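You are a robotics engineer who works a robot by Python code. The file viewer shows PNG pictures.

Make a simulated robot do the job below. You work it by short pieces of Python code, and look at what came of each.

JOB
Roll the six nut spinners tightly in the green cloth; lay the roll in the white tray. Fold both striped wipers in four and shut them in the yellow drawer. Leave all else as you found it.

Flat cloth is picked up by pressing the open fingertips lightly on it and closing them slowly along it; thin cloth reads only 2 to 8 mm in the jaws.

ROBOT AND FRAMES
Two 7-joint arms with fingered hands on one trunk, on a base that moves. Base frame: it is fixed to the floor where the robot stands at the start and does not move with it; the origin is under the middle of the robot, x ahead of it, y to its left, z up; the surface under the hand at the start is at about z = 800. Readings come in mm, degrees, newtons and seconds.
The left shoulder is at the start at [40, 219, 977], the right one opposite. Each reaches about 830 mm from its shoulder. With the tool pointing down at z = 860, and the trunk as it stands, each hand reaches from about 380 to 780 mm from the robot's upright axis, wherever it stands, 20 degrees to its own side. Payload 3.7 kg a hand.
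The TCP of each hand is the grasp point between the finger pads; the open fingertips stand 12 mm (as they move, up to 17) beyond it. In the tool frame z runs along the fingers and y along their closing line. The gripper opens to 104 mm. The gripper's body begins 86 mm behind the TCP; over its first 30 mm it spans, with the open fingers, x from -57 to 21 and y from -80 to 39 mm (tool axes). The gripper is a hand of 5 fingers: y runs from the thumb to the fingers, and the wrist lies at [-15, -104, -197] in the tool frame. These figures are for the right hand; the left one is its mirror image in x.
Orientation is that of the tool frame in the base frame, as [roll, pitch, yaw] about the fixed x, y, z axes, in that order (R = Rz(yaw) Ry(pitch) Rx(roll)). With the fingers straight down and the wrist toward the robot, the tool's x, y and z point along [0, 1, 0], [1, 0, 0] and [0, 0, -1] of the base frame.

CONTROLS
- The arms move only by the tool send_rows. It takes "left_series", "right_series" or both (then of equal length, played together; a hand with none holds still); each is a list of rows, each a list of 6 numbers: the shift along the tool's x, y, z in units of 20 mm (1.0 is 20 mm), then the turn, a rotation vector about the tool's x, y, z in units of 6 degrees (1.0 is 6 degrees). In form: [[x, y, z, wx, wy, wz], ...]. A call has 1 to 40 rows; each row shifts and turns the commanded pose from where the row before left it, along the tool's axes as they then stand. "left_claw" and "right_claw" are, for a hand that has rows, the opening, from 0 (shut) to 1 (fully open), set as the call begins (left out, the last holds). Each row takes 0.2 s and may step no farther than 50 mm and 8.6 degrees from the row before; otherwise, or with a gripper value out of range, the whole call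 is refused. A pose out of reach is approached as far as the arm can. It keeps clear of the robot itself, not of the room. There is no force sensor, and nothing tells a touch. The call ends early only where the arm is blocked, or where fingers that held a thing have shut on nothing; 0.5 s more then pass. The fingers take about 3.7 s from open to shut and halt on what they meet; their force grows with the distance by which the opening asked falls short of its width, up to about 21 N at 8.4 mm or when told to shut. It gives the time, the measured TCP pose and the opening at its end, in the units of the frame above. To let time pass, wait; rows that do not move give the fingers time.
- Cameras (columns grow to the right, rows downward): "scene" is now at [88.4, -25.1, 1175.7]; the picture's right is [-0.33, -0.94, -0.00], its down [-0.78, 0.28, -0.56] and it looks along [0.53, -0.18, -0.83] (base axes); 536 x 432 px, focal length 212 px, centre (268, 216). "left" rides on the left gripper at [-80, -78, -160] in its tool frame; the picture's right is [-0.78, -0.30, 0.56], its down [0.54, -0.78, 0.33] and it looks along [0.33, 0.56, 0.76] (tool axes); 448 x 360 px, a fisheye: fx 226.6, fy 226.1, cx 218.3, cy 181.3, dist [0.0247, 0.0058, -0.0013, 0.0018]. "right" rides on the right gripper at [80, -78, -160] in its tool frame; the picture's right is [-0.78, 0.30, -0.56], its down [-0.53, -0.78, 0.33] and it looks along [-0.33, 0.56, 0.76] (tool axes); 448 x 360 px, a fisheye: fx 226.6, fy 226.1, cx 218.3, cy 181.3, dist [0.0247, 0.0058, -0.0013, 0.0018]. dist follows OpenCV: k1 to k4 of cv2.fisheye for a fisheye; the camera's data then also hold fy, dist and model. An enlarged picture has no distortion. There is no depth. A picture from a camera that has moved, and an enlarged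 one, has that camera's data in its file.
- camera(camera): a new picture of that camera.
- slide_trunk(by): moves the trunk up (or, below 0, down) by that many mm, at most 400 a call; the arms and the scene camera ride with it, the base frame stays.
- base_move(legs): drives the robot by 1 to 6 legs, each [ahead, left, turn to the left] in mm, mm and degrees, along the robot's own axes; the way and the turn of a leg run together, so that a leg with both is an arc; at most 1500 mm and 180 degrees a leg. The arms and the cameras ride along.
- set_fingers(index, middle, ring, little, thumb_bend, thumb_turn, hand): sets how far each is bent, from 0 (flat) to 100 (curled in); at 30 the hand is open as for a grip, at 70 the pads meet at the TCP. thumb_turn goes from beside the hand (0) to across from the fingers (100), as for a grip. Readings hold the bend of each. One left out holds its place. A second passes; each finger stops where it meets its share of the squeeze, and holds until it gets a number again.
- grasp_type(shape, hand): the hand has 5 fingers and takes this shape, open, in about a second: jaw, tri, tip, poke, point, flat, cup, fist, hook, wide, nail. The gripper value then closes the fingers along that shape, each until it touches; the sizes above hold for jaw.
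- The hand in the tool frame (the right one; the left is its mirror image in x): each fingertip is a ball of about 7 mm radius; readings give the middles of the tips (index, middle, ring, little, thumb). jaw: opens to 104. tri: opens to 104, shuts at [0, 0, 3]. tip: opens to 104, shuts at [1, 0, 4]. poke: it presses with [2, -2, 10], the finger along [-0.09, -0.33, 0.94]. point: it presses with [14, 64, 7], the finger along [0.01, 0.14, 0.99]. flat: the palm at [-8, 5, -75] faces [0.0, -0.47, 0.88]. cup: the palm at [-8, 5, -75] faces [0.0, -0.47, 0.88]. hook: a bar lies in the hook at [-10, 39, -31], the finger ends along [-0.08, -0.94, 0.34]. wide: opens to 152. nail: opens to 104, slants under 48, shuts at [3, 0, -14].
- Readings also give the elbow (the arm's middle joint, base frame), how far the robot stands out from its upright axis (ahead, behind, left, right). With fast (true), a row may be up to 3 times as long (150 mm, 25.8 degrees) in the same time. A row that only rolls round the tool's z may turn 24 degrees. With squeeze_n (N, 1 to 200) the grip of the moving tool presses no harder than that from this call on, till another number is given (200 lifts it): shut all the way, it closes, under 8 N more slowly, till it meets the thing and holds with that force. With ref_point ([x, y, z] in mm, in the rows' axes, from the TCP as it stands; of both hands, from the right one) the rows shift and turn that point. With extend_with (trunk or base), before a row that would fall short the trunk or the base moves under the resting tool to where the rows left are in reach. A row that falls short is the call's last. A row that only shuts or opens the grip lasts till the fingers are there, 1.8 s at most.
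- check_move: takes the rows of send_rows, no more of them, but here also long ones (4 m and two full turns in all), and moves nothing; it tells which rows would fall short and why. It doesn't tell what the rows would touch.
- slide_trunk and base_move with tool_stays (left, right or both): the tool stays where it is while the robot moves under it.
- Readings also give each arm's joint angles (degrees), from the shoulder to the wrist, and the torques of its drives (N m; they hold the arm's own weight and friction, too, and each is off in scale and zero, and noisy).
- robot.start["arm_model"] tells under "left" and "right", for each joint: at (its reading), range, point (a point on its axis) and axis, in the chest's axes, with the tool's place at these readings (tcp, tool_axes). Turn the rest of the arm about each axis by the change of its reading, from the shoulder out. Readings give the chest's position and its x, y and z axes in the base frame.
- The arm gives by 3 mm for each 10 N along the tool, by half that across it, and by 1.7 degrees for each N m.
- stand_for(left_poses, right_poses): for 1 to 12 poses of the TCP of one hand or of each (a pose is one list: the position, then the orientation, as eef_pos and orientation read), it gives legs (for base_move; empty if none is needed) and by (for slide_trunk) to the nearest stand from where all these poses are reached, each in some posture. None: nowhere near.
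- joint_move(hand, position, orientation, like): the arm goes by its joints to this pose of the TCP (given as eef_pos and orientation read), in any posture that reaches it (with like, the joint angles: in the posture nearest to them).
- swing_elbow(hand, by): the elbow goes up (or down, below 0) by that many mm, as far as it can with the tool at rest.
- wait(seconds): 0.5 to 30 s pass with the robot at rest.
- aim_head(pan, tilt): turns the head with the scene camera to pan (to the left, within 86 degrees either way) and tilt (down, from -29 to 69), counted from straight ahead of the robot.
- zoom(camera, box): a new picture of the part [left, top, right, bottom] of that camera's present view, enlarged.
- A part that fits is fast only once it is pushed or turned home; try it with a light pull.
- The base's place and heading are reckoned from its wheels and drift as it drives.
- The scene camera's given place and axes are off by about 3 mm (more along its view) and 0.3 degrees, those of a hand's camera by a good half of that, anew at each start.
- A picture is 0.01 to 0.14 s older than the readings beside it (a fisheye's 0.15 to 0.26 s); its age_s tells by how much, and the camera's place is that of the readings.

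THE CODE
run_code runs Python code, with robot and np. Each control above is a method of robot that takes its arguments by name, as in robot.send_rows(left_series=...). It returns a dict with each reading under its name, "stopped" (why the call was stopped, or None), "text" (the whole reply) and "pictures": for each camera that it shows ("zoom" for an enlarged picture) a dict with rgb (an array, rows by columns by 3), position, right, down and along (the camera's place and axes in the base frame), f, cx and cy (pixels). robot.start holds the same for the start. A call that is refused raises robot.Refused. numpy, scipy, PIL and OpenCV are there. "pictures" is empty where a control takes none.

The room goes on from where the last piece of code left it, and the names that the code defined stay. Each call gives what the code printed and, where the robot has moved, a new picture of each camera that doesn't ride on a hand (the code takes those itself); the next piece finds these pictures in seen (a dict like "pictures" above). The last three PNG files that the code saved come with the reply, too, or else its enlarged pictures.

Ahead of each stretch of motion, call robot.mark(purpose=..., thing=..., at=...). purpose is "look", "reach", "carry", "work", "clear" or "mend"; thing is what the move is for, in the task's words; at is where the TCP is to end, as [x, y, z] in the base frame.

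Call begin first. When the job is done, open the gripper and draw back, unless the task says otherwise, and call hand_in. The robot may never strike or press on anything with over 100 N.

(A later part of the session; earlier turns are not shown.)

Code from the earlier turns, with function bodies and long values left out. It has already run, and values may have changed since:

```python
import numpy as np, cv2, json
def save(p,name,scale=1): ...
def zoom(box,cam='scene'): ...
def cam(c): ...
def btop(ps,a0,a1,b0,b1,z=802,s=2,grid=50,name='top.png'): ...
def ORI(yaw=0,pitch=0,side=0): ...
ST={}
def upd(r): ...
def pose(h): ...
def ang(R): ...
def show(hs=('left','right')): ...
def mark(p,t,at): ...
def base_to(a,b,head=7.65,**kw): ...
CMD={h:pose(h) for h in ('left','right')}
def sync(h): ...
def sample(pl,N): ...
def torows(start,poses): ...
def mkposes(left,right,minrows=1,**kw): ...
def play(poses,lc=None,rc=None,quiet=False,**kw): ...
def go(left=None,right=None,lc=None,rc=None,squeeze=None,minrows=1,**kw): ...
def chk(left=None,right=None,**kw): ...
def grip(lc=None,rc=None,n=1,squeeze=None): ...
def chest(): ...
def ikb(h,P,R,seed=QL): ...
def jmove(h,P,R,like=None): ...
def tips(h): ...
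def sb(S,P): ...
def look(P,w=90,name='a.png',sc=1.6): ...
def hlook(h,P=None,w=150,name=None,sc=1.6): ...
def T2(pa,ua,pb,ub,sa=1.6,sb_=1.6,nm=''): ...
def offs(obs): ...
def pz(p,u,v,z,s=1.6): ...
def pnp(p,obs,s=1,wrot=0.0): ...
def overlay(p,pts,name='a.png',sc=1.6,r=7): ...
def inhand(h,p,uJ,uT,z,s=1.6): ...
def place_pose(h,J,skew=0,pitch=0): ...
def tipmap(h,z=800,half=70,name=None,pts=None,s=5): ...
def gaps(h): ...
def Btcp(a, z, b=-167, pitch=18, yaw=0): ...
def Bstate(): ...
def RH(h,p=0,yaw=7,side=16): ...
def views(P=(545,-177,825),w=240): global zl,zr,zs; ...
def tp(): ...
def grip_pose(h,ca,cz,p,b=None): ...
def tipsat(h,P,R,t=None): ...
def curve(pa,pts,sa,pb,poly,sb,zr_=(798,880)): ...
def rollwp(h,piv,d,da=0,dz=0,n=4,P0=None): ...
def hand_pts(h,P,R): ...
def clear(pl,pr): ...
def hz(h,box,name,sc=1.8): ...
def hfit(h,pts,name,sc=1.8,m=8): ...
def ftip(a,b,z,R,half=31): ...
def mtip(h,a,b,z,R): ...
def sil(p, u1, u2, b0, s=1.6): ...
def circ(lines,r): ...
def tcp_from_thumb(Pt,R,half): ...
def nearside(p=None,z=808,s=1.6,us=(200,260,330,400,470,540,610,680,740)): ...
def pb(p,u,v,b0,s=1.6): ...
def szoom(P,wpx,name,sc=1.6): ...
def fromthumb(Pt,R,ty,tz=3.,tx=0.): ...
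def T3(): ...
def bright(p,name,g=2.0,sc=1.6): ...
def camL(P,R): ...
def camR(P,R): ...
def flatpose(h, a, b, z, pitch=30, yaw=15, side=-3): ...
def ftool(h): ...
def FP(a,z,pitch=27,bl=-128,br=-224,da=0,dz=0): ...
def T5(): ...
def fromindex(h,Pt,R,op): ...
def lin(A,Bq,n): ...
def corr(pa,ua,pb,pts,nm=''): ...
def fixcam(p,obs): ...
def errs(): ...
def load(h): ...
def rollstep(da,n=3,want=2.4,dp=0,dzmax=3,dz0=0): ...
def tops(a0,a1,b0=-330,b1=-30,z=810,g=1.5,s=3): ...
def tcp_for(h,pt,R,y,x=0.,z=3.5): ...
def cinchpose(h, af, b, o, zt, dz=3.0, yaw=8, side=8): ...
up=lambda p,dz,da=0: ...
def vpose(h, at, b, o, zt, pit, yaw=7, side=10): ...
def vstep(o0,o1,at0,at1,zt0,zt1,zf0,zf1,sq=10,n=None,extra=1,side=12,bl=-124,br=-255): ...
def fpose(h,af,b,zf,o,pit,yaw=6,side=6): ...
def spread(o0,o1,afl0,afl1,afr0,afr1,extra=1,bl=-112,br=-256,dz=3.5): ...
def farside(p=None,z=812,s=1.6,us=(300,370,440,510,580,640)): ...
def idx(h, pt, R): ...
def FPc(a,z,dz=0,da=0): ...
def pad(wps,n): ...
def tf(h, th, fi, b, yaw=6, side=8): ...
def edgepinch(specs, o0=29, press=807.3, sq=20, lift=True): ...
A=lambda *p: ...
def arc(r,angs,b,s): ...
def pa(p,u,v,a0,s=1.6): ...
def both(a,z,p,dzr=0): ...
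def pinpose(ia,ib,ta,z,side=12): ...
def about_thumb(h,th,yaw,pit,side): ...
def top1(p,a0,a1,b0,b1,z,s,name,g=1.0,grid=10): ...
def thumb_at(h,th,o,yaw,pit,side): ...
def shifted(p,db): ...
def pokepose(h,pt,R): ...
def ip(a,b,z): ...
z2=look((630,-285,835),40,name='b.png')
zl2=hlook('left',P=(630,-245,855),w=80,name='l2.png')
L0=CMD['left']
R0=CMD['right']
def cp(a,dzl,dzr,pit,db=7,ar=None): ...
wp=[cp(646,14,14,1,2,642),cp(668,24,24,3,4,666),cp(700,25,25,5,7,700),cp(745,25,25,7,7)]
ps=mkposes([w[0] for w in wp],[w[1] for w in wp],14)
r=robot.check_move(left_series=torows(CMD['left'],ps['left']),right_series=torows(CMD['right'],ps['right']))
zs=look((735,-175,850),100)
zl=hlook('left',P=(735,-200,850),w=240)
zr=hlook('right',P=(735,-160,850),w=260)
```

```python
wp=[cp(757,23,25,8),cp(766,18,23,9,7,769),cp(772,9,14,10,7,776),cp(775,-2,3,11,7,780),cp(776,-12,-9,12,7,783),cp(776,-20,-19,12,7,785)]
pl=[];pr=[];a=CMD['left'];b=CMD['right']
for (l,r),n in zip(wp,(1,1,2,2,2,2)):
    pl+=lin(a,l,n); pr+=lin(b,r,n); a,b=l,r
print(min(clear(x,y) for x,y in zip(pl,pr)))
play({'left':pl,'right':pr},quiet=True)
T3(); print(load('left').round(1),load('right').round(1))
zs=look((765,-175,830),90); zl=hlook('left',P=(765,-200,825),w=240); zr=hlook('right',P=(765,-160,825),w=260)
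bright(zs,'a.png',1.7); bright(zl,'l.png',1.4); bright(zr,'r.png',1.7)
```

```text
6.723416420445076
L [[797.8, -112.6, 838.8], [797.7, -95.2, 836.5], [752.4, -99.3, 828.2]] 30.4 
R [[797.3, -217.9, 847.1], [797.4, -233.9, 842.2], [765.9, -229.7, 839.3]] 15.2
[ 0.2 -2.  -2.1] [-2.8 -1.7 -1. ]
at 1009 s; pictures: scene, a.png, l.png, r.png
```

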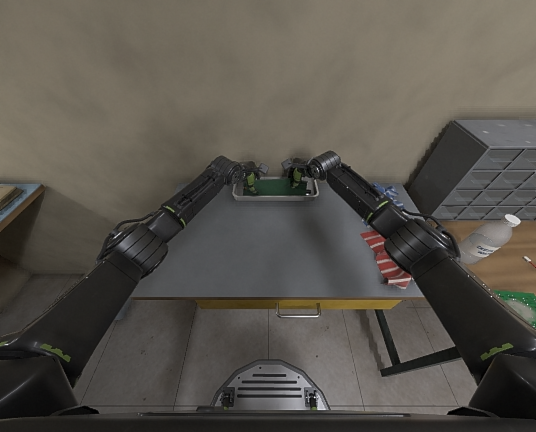

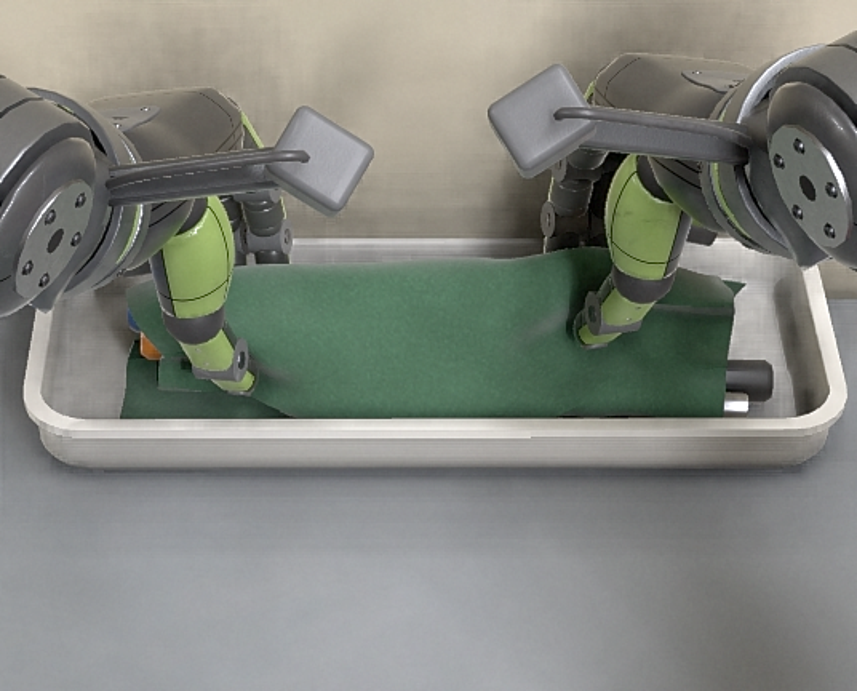

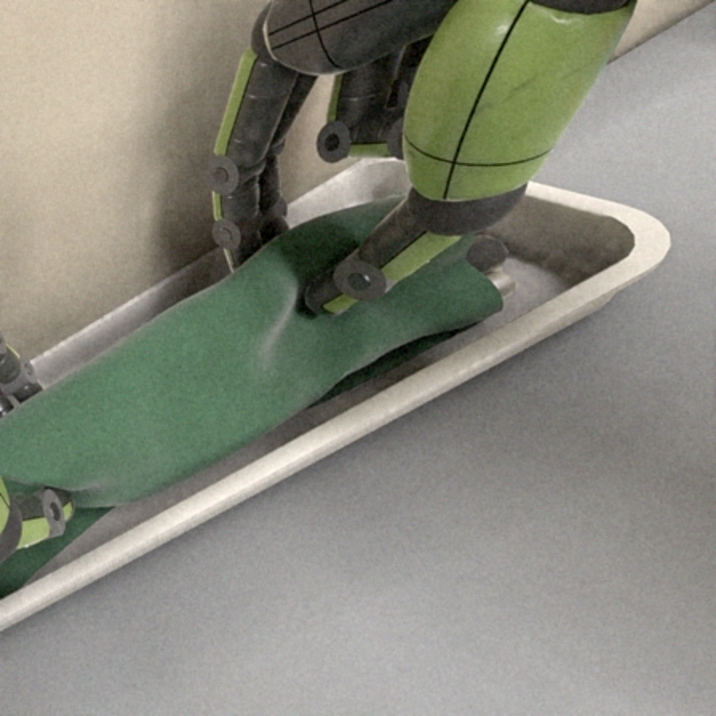

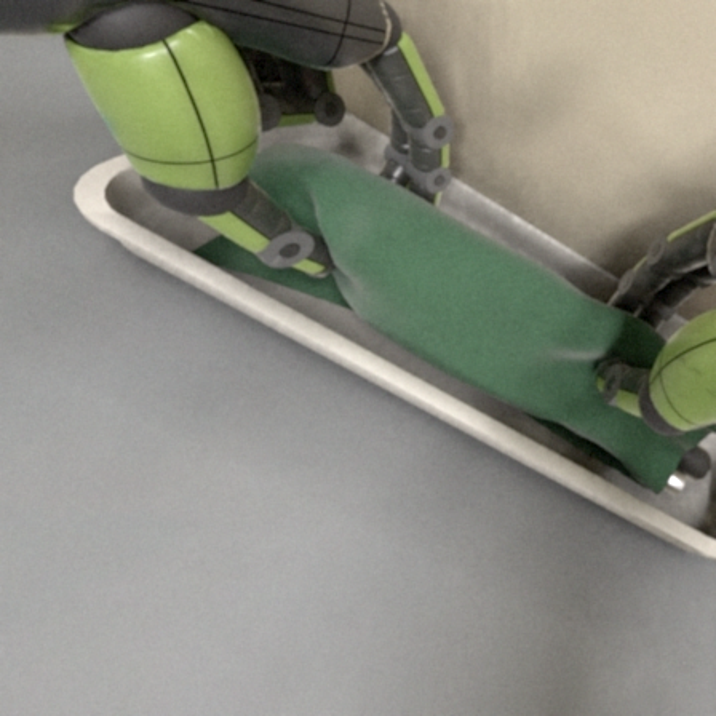

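```python
T2(zl,(510,283),zs,(747,402),nm='socket'); T2(zl,(500,309),zs,(724,415),nm='front edge'); T2(zl,(500,250),zs,(771,380),nm='black')
top1(zl,715,835,-330,-50,806,3.3,'t1.png',g=1.5,grid=20); top1(shifted(zr,-9),715,835,-330,-30,806,3.1,'t2.png',g=1.8,grid=20); top1(zs,715,835,-330,-30,820,3.1,'t3.png',g=1.7,grid=20)
```

```text
socket [ 744.1 -297.   819.4] [2.8 2.8]
front edge [ 738.4 -287.2  817.4] [3.2 3.2]
black [ 757.6 -308.7  819.5] [2.1 2.1]
at 1009 s; pictures: t1.png, t2.png, t3.png
```

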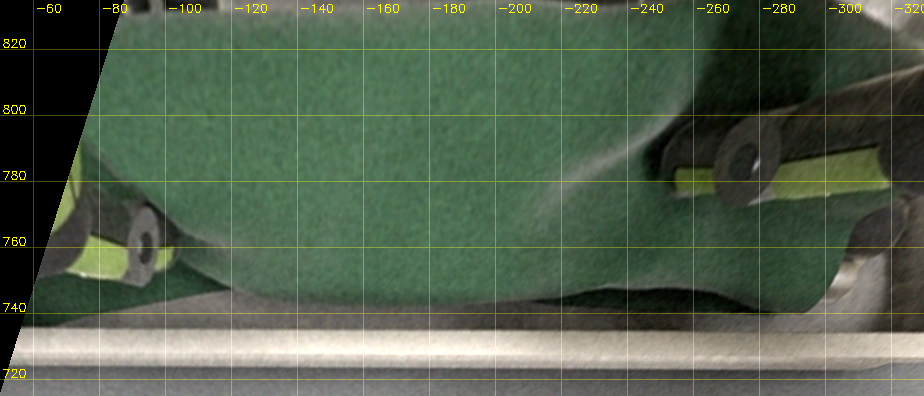

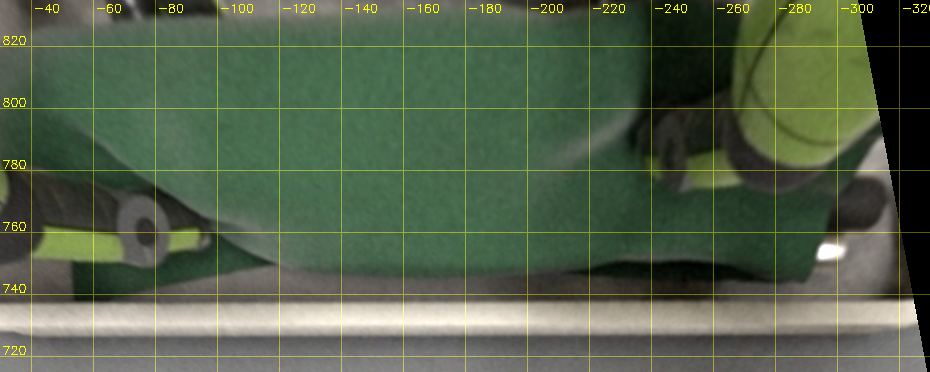

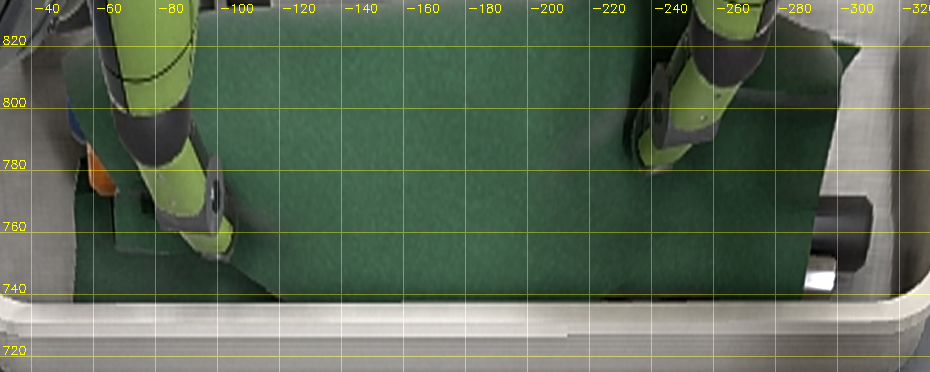

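```python
l1=cp(774,-27,0,9)[0]; l2=cp(772,-33,0,5)[0]; l3=cp(771,-34,0,5)[0]
play({'left':lin(CMD['left'],l1,2)+lin(l1,l2,2)},quiet=True)
T3(); print(load('left').round(1))
mark('clear','green cloth roll',cp(765,25,0,10)[0][0])
play({'left':lin(l2,l3,3)+[l3]},lc=46,quiet=True)
T3(); print(load('left').round(1))
l4=cp(770,-12,0,7)[0]; l5=cp(762,22,0,12)[0]
play({'left':lin(l3,l4,3)+lin(l4,l5,3)},quiet=True)
zs=look((765,-175,830),90); zl=hlook('left',P=(765,-200,825),w=240); zr=hlook('right',P=(765,-160,825),w=260)
bright(zs,'a.png',1.7); bright(zl,'l.png',1.4); bright(zr,'r.png',1.7)
```

```text
L [[793.7, -112.8, 822.6], [793.4, -95.4, 820.6], [747.4, -99.3, 818.1]] 30.4 
R [[796.8, -218.5, 846.4], [797.3, -234.1, 841.9], [765.7, -229.9, 839.1]] 15.2
[-0.1 -2.1 -2.3]
L [[798.7, -113.3, 821.4], [802.2, -96.9, 818.8], [741.1, -97.8, 814.9]] 45.2 
R [[788.3, -218.1, 846.3], [796.2, -233.6, 844.2], [766.7, -229.5, 840.3]] 7.0
[ 0.  -1.7 -2.3]
at 1015 s; pictures: scene, a.png, l.png, r.png
```

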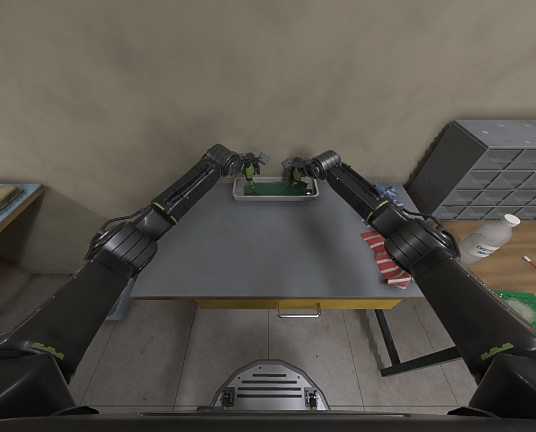

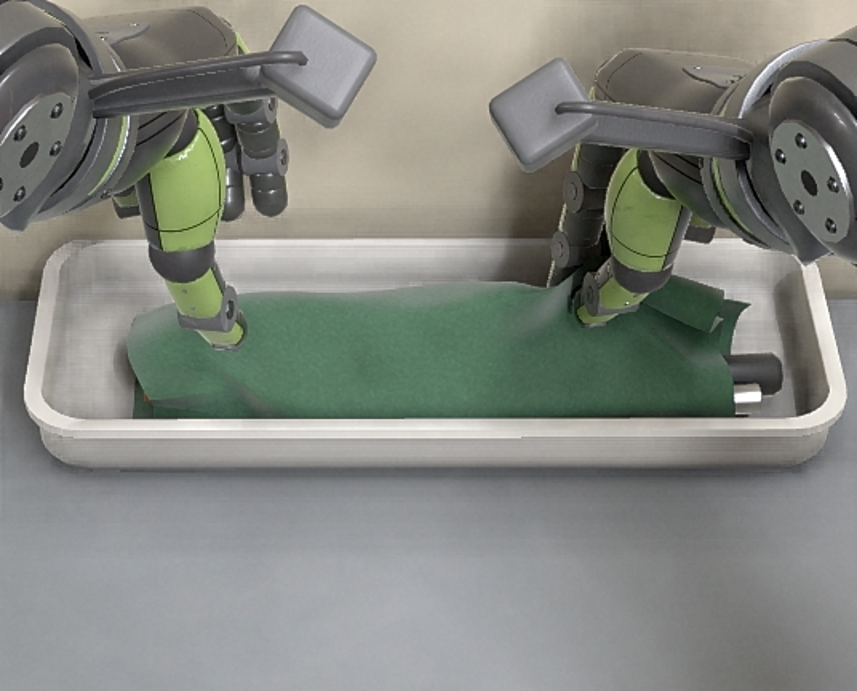

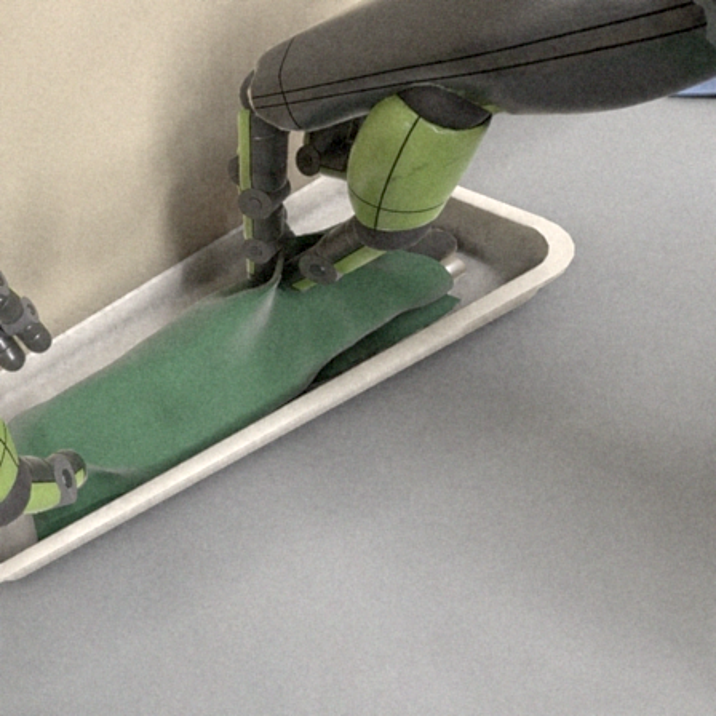

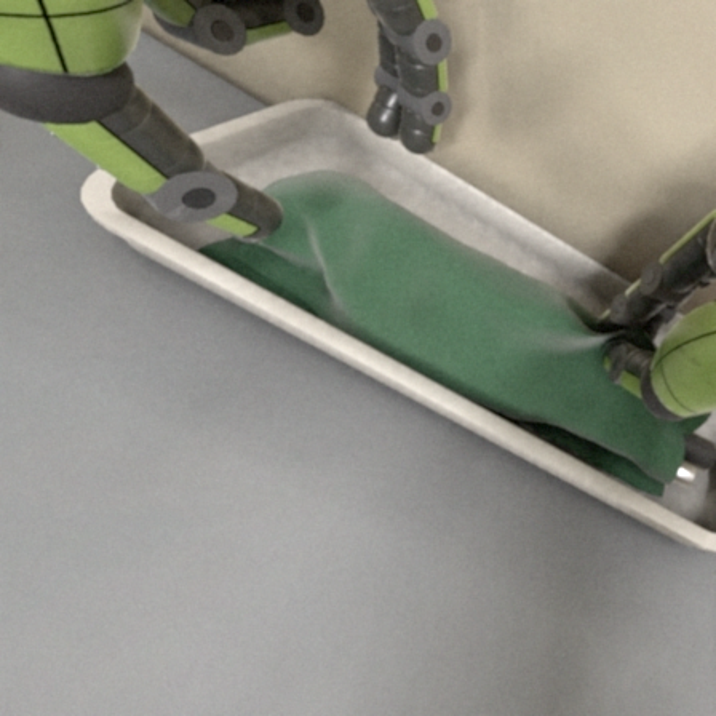

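```python
import inspect
show()
print(gaps('right'), load('right'))
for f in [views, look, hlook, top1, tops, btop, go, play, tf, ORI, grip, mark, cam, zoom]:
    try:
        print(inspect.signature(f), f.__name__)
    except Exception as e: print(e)
views((765,-200,820),160)
```

```text
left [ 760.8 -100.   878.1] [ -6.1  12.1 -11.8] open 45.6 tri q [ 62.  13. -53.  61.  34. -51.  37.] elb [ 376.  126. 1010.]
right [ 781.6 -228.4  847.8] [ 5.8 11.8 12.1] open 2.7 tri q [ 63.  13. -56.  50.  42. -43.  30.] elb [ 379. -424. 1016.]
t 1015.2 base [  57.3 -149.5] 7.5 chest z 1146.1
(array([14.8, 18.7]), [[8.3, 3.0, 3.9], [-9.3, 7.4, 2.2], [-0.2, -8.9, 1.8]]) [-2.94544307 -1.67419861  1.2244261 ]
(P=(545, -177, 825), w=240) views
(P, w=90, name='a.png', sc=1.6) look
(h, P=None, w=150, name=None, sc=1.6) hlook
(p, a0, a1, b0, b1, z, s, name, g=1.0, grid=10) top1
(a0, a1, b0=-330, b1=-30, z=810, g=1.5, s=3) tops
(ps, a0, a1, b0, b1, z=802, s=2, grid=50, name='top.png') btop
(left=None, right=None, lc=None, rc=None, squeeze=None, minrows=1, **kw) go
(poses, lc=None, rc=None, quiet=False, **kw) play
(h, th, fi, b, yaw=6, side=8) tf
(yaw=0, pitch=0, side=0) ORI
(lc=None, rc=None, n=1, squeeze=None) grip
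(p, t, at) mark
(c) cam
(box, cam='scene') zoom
at 1015 s; pictures: l.png, r.png, a.png
```

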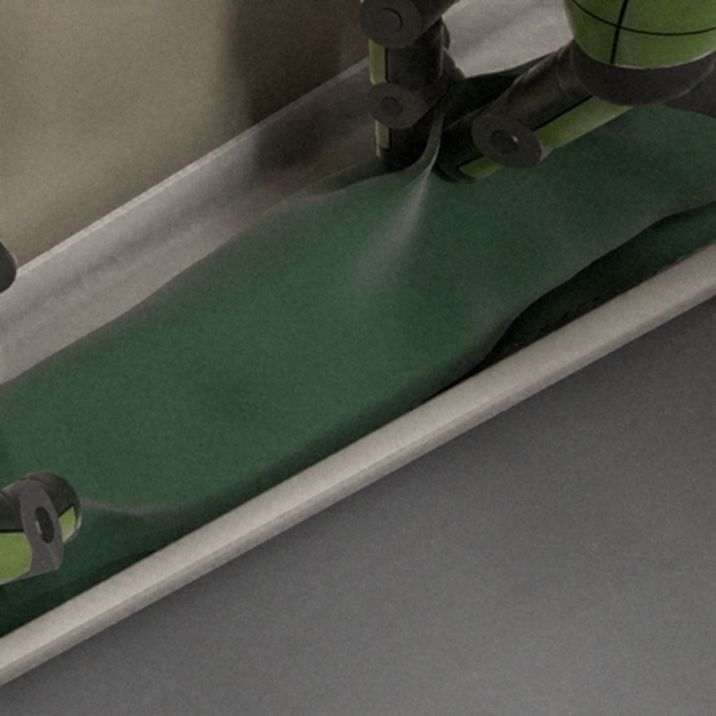

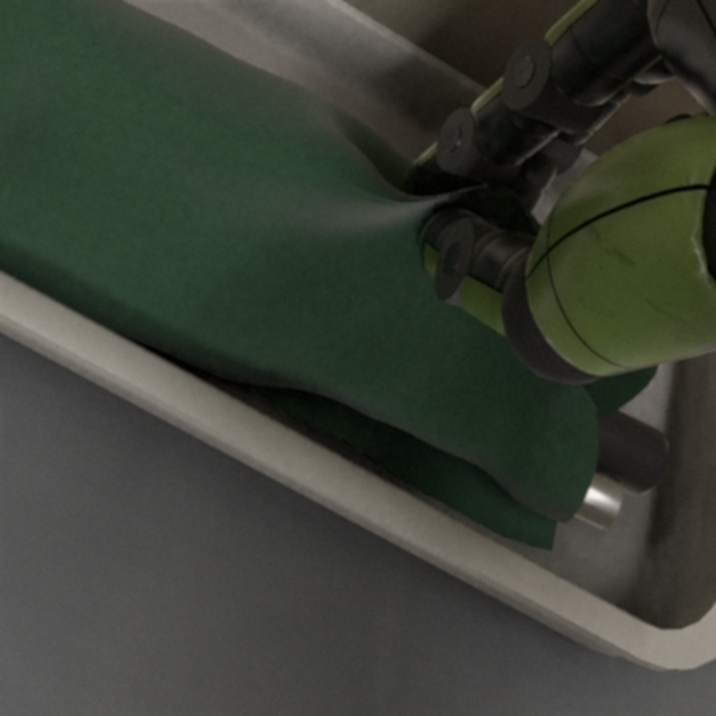

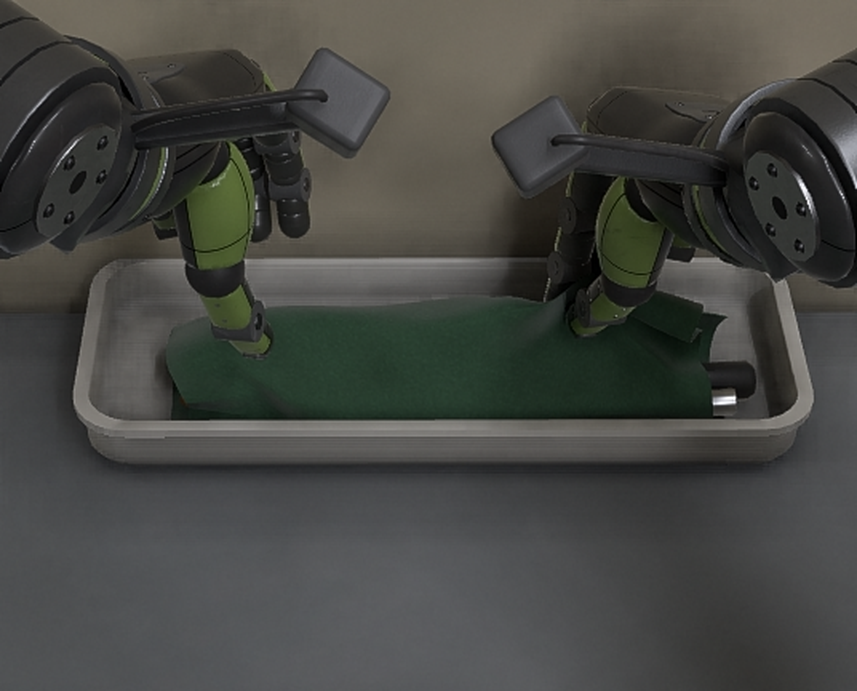

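```python
tops(700,840,b0=-340,b1=-20,z=820,g=1.5,s=3)
```

```text
at 1015 s; pictures: t1.png, t2.png, t3.png
```

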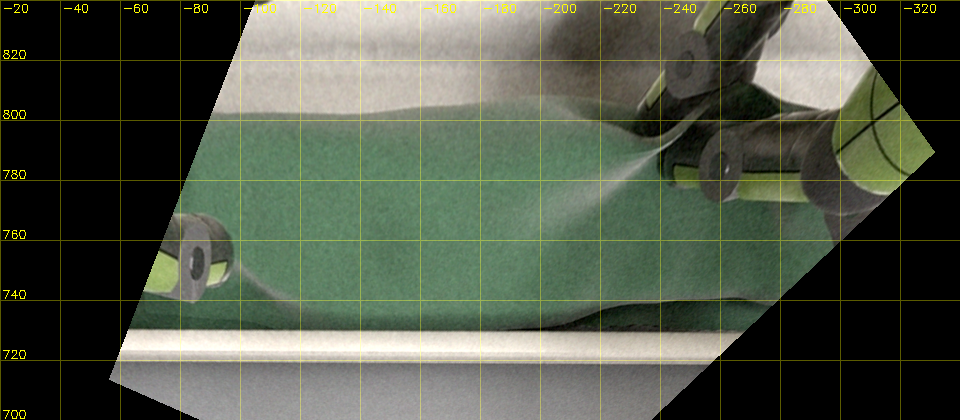

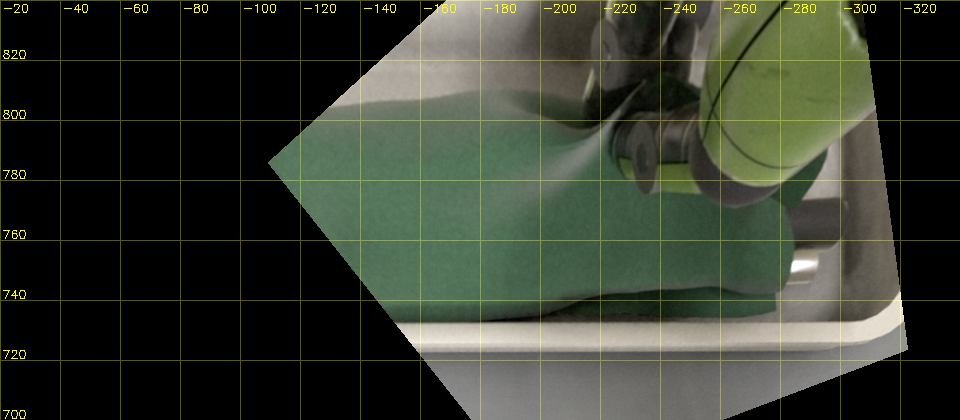

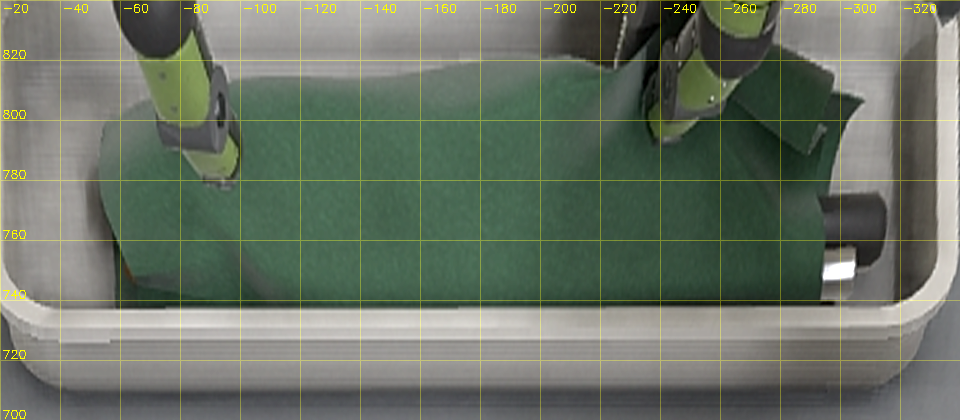

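```python
P,R=CMD['right']; print(P,ang(R))
mark('clear','roll in the white tray',(768,-229,880))
go(right=[(A(779,-228,843),ORI(6,12,12))],minrows=2)
go(right=[(A(779,-228,844),ORI(6,12,12))],rc=26,minrows=4)
print(gaps('right'))
go(right=[(A(776,-229,856),ORI(6,12,12)),(A(768,-231,880),ORI(6,12,12))],minrows=4)
print(gaps('right'),load('right'))
views((765,-200,820),160)
```

```text
[ 785.        -226.799978   846.3755739] [ 6. 12. 12.]
right 2 rows -> [ 775.9 -229.6  846.5] [ 5.8 11.9 12.1] err [-3.1 -1.6  3.5] 0.2 open 1.6
right 4 rows -> [ 775.5 -230.   842.9] [ 5.9 11.6 11.9] err [-3.5 -2.  -1.1] 0.4 open 26.1
(array([42.2, 42.6]), [[8.4, 19.8, 4.2], [-9.3, 20.1, 5.0], [-0.3, -21.5, 3.3]])
right 4 rows -> [ 764.2 -232.7  880. ] [ 6.  11.6 11.9] err [-3.8 -1.7  0. ] 0.4 open 26.1
(array([42.2, 42.6]), [[8.4, 19.8, 4.2], [-9.3, 20.1, 5.0], [-0.3, -21.5, 3.3]]) [-3.27629971 -1.80562073 -0.2       ]
at 1019 s; pictures: scene, l.png, r.png, a.png
```

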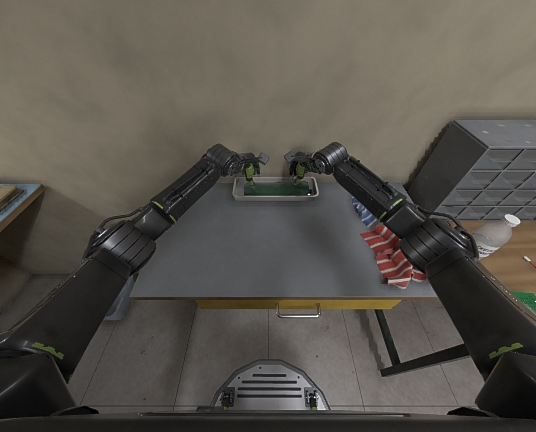

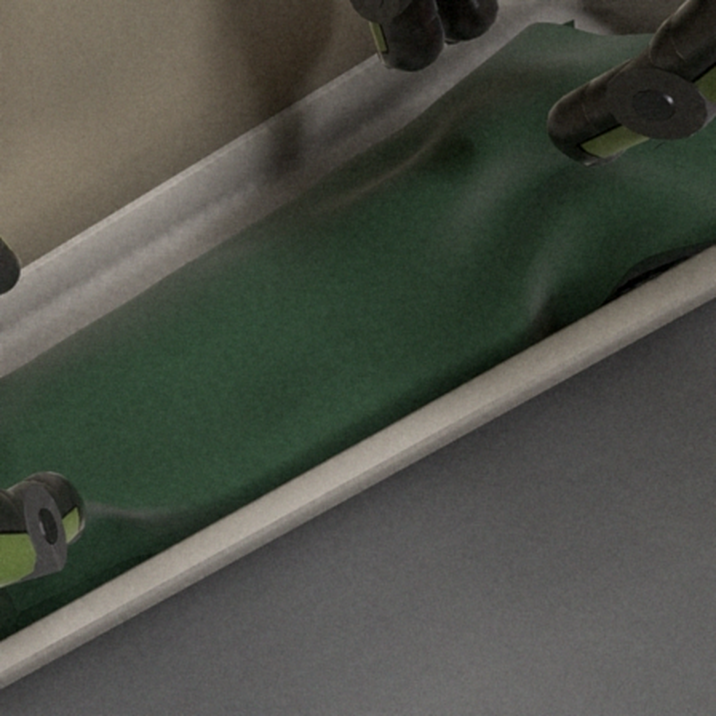

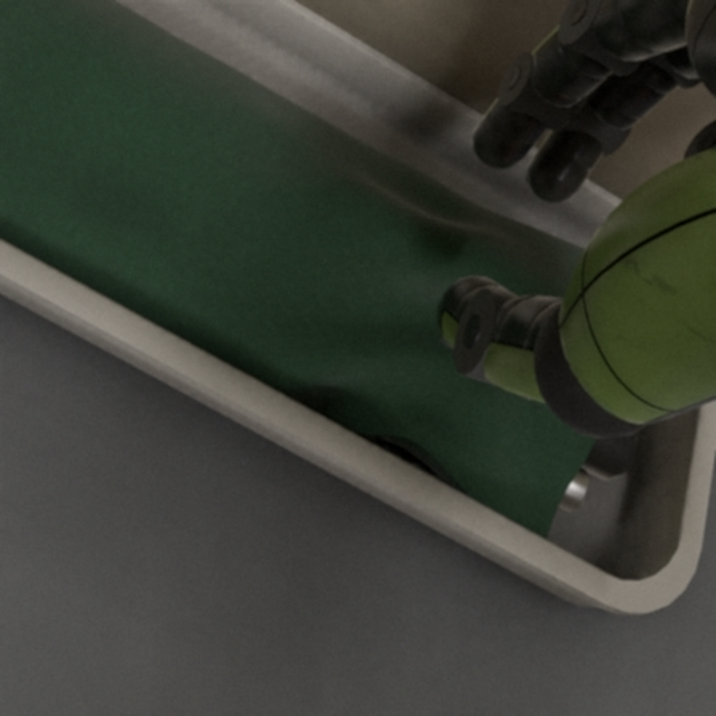

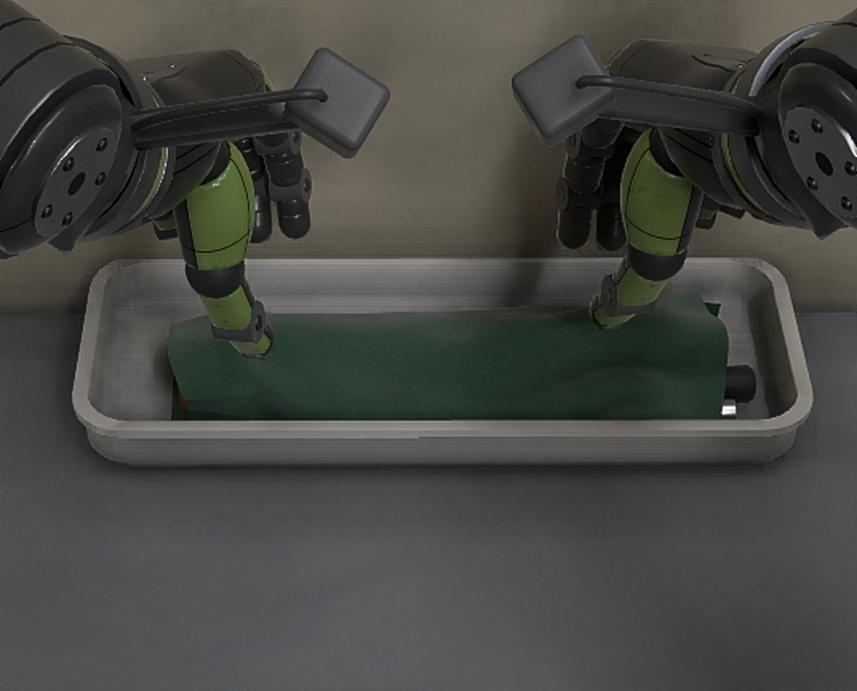

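```python
zl=hlook('left',P=(770,-120,815),w=260); zr=hlook('right',P=(770,-240,815),w=260)
tops(700,840,b0=-340,b1=-20,z=815,g=1.5,s=3)
```

```text
at 1019 s; pictures: t1.png, t2.png, t3.png
```

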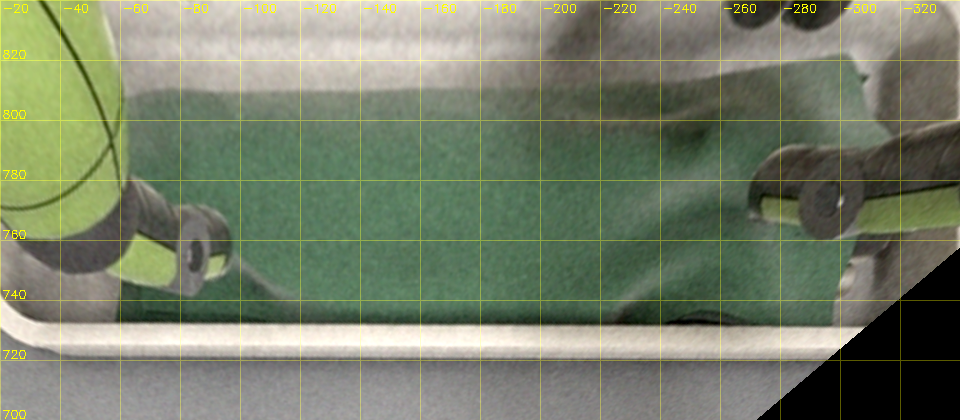

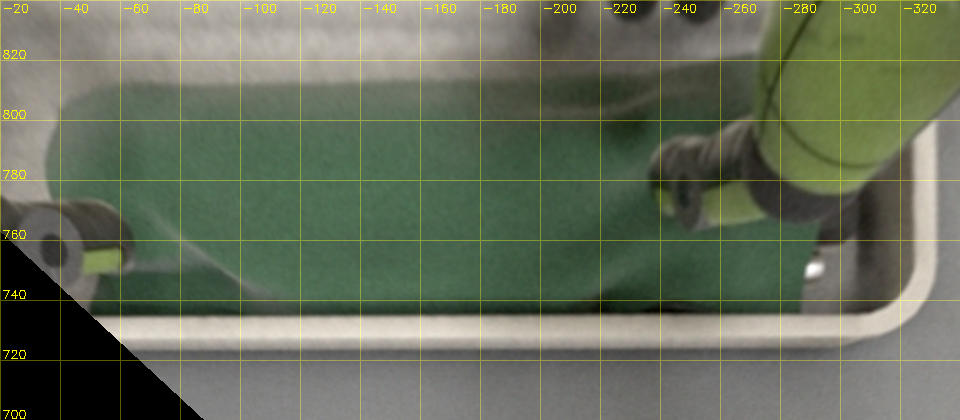

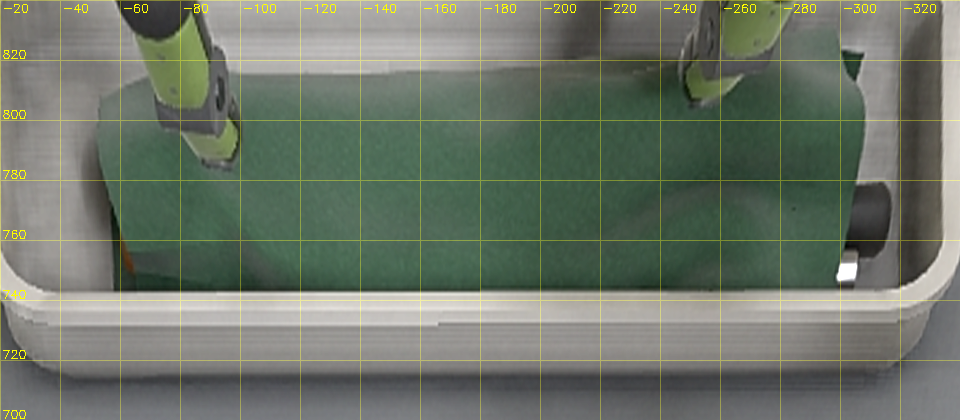

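```python
z1=look((540,-560,810),70,name='a.png')
z2=look((350,-200,740),90,name='b.png')
```

```text
at 1019 s; pictures: a.png, b.png
```

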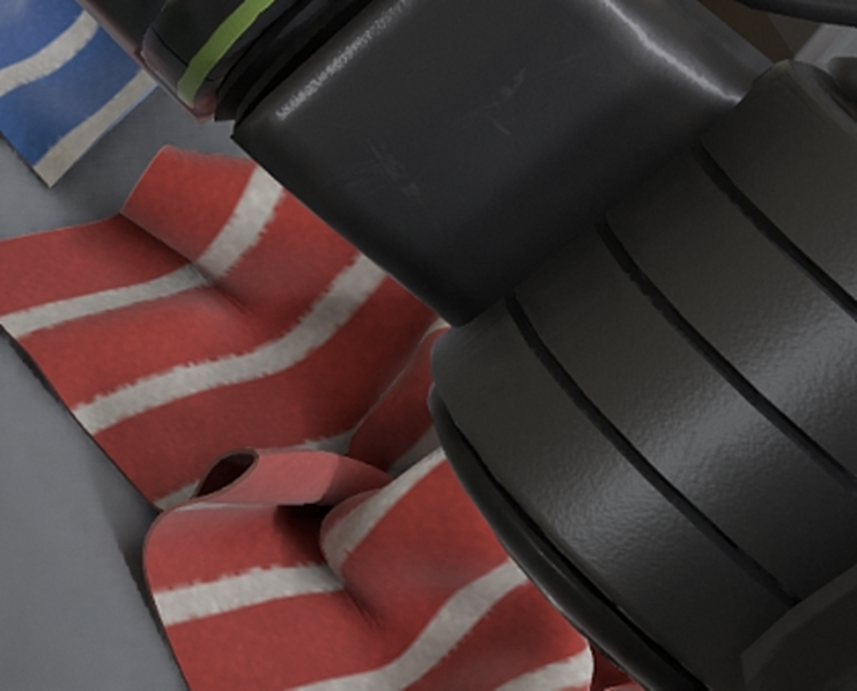

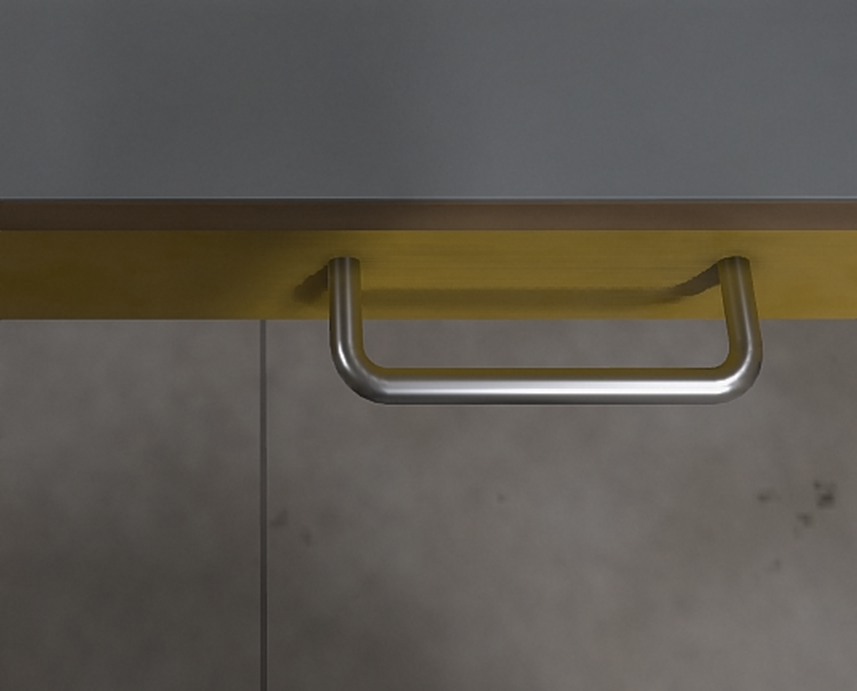

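```python
S=cam('scene'); save(S,'s.png',1.6)
for nm,(u,v),z in [('foot near',(385,375),0),('foot near top',(385,371),40),('foot far',(376,312),40),('bar right',(470,352),40),('base front',(268,360),250),('base r',(328,405),250),('bottle top',(513,220),935),('cab',(456,120),1000)]:
    print(nm,np.round(pz(S,u*1.6,v*1.6,z)))
print({k:v for k,v in ST.items() if 'joint' not in k and k not in('text','pictures')})
```

```text
foot near [ 274. -749.    0.]
foot near top [ 286. -737.   40.]
foot far [ 570. -788.   40.]
bar right [  368. -1217.    40.]
base front [ 305. -148.  250.]
base r [ 159. -382.  250.]
bottle top [ 520. -789.  935.]
cab [ 963. -859. 1000.]
{'stopped': None, 'time_s': 1019.0, 'left_eef_pos': [767.6, 1.9, 877.8], 'left_orientation': [167.7, 11.5, 89.0], 'left_opening': 45.6, 'left_shape': 'tri', 'left_bend': [52.0, 52.0, 95.0, 96.0, 52.0, 100.0], 'left_fingertips': [[-9.4, 29.0, 4.6], [7.4, 30.5, 3.8], [25.3, -6.6, -54.8], [37.1, -8.8, -62.2], [-0.3, -30.7, 3.4]], 'left_elbow': [357.1, 178.1, 1012.9], 'right_eef_pos': [788.4, -128.9, 880.0], 'right_orientation': [168.1, -11.7, 106.1], 'right_opening': 26.1, 'right_shape': 'tri', 'right_bend': [60.0, 60.0, 95.0, 96.0, 60.0, 100.0], 'right_fingertips': [[8.4, 19.8, 4.2], [-9.3, 20.1, 5.0], [-24.5, -6.8, -55.2], [-37.4, -7.6, -61.9], [-0.3, -21.5, 3.3]], 'right_elbow': [431.2, -396.8, 1021.9], 'trunk travel left (down, up)': [-384.0, 88.0], 'robot x, y, heading': [76.8, -140.5, 7.5], 'stands out': [770.0, 350.0, 360.0, 380.0], 'chest position': [77.8, -138.6, 1146.3], 'chest axes': [[0.9912, 0.1321, -0.0035], [-0.1321, 0.9912, 0.0002], [0.0034, 0.0003, 1.0]], 'head pan, tilt': [0.1, 48.0], 'arm_model': {'left': {'at': [83.01, 21.27, -55.26, 87.82, 48.26, -99.97, 49.51], 'range': [[-66.0, 170.0], [-23.0, 147.0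], [-147.0, 147.0], [2.0, 144.0], [-164.0, 164.0], [-115.0, 115.0], [-172.0, 172.0]], 'point': [[38.8, 151.9, 0.4], [38.8, 220.5, 0.3], [126.8, 255.0, -10.4], [339.5, 320.2, -24.8], [395.2, 257.7, 21.8], [474.7, 108.2, 126.6], [508.0, 108.0, 82.8]], 'axis': [[0.0, -1.0, 0.0014], [0.1205, 0.0013, 0.9927], [-0.9251, -0.3626, 0.1128], [0.1062, -0.5322, -0.8399], [-0.3995, 0.7507, -0.5262], [-0.6088, -0.6464, -0.46], [-0.6059, 0.0045, 0.7955]], 'slides': [False, False, False, False, False, False, False], 'tcp': [580.1, 92.4, -70.1], 'tool_axes': [[0.0057, 1.0, -0.0013], [1.0, -0.0057, 0.0051], [0.0051, -0.0013, -1.0]]}, 'right': {'at': [-3.75, 119.07, 9.1, 108.05, 104.08, -51.07, 26.05], 'range': [[-66.0, 170.0], [-23.0, 147.0], [-147.0, 147.0], [2.0, 144.0], [-164.0, 164.0], [-115.0, 115.0], [-172.0, 172.0]], 'point': [[38.8, -149.3, 0.8], [38.8, -217.8, 0.9], [41.8, -300.9, 47.2], [68.6, -493.3, 156.6], [163.0, -477.2, 158.8], [349.3, -408.8, 143.0], [382.3, -408.4, 99.0]], 'axis': [[0.0, -1.0, 0.0014], [-0.9979, 0.0001, 0.0642], [0.0312, -0.8733, 0.4861], [-0.1025, 0.481, 0.8707], [0.9356, 0.3438, -0.0798], [0.3525, -0.8993, 0.2589], [0.6013, 0.0057, -0.799]], 'slides': [False, False, False, False, False, False, False], 'tcp': [453.6, -392.4, -54.3], 'tool_axes': [[-0.0018, 1.0, 0.0058], [1.0, 0.0018, -0.0006], [-0.0006, 0.0058, -1.0]]}}, 'stopped in row 5 (left hand)': 'the held thing left the tool; the commanded pose is now the measured one', 'stopped in row 6 (left hand)': 'the held thing left the tool; the commanded pose is now the measured one', 'stopped in row 5 (right hand)': 'the held thing left the tool; the commanded pose is now the measured one'}
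at 1019 s; pictures: s.png
```

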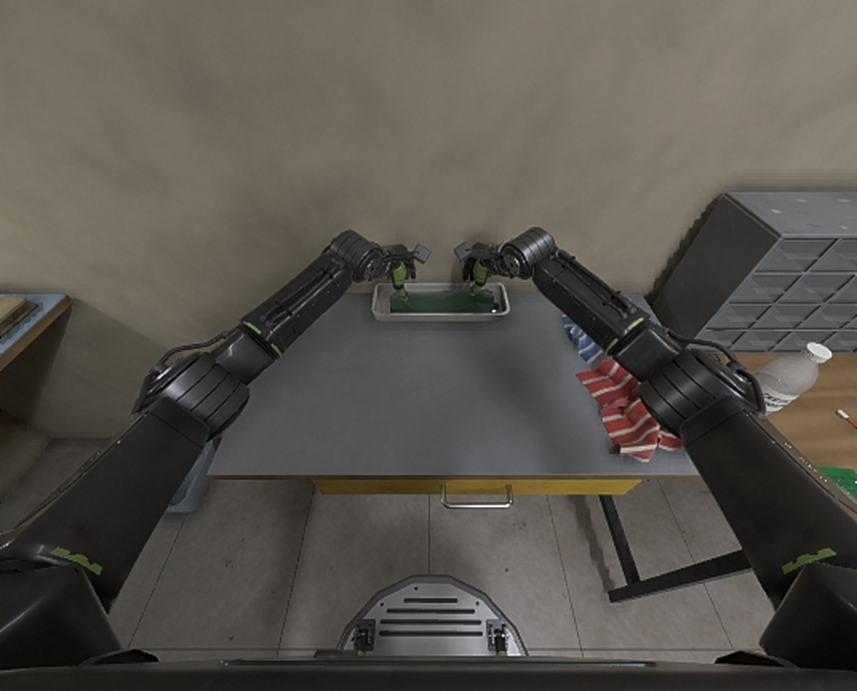

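```python
mark('reach','red striped wiper',(480,-640,1000))
L=[(A(740,-99,920),ORI(-4,10,-8)),(A(567,-110,970),ORI(0,0,0))]
Rr=[(A(745,-240,920),ORI(4,10,8)),(A(530,-410,1000),ORI(0,0,0))]
chk(left=L,right=Rr)
go(left=L,right=Rr,lc=40,rc=40)
show()
r=base_to(10,-380); print(r['stopped']); sync('left'); sync('right'); show()
```

```text
8 rows: every row is in reach
left fingertips at the last pose, as now bent (base frame): [[607.0, -40.0, 964.0], [605.0, -23.0, 964.0], [566.0, -11.0, 1023.0], [562.0, 0.0, 1030.0], [545.0, -39.0, 965.0]]
right fingertips at the last pose, as now bent (base frame): [[596.0, -327.0, 996.0], [598.0, -344.0, 996.0], [574.0, -363.0, 1055.0], [574.0, -375.0, 1062.0], [556.0, -340.0, 997.0]]
left 8 rows -> [ 566.7 -111.9  967.5] [0.1 0.  0. ] err [-0.3 -1.9 -2.5] 0.0 open 40.6
right 8 rows -> [ 527.3 -411.7  999.8] [ 0.  -0.3  0. ] err [-2.7 -1.7 -0.2] 0.3 open 39.4
left [ 566.7 -111.9  967.5] [0.1 0.  0. ] open 40.6 tri q [  66.   18.  -57.  106.   34. -105.   62.] elb [ 380.  152. 1030.]
right [ 527.3 -411.7  999.8] [ 0.  -0.3  0. ] open 39.4 tri q [ 63.  60. -46. 121.  59. -91.  49.] elb [ 252. -635. 1082.]
t 1021.2 base [  57.3 -149.5] 7.5 chest z 1146.8
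None
left [ 518.6 -335.6  968.2] [ 0.3 -0.   0.1] open 40.6 tri q [  66.   18.  -57.  106.   34. -105.   62.] elb [ 330.  -73. 1030.]
right [ 480.9 -636.3  999.9] [ 0.4 -0.3  0.1] open 39.4 tri q [ 63.  60. -46. 121.  59. -91.  49.] elb [ 207. -860. 1082.]
t 1023.5 base [   9.  -371.9] 8.0 chest z 1146.9
at 1024 s; pictures: scene
```

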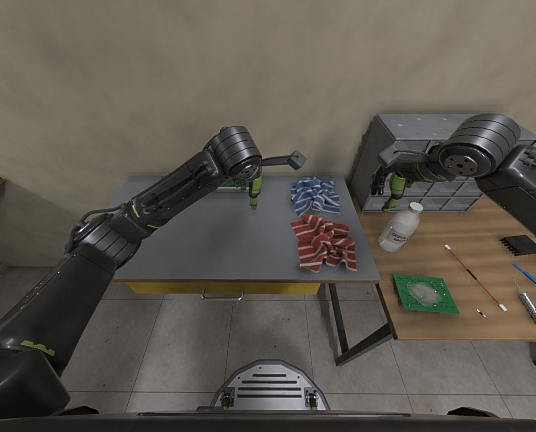

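```python
zs=look((500,-560,810),90,name='a.png')
zb=look((710,-560,810),72,name='b.png')
top1(zs,360,660,-720,-400,806,3,'t.png',g=1.2,grid=20)
```

```text
at 1024 s; pictures: a.png, b.png, t.png
```

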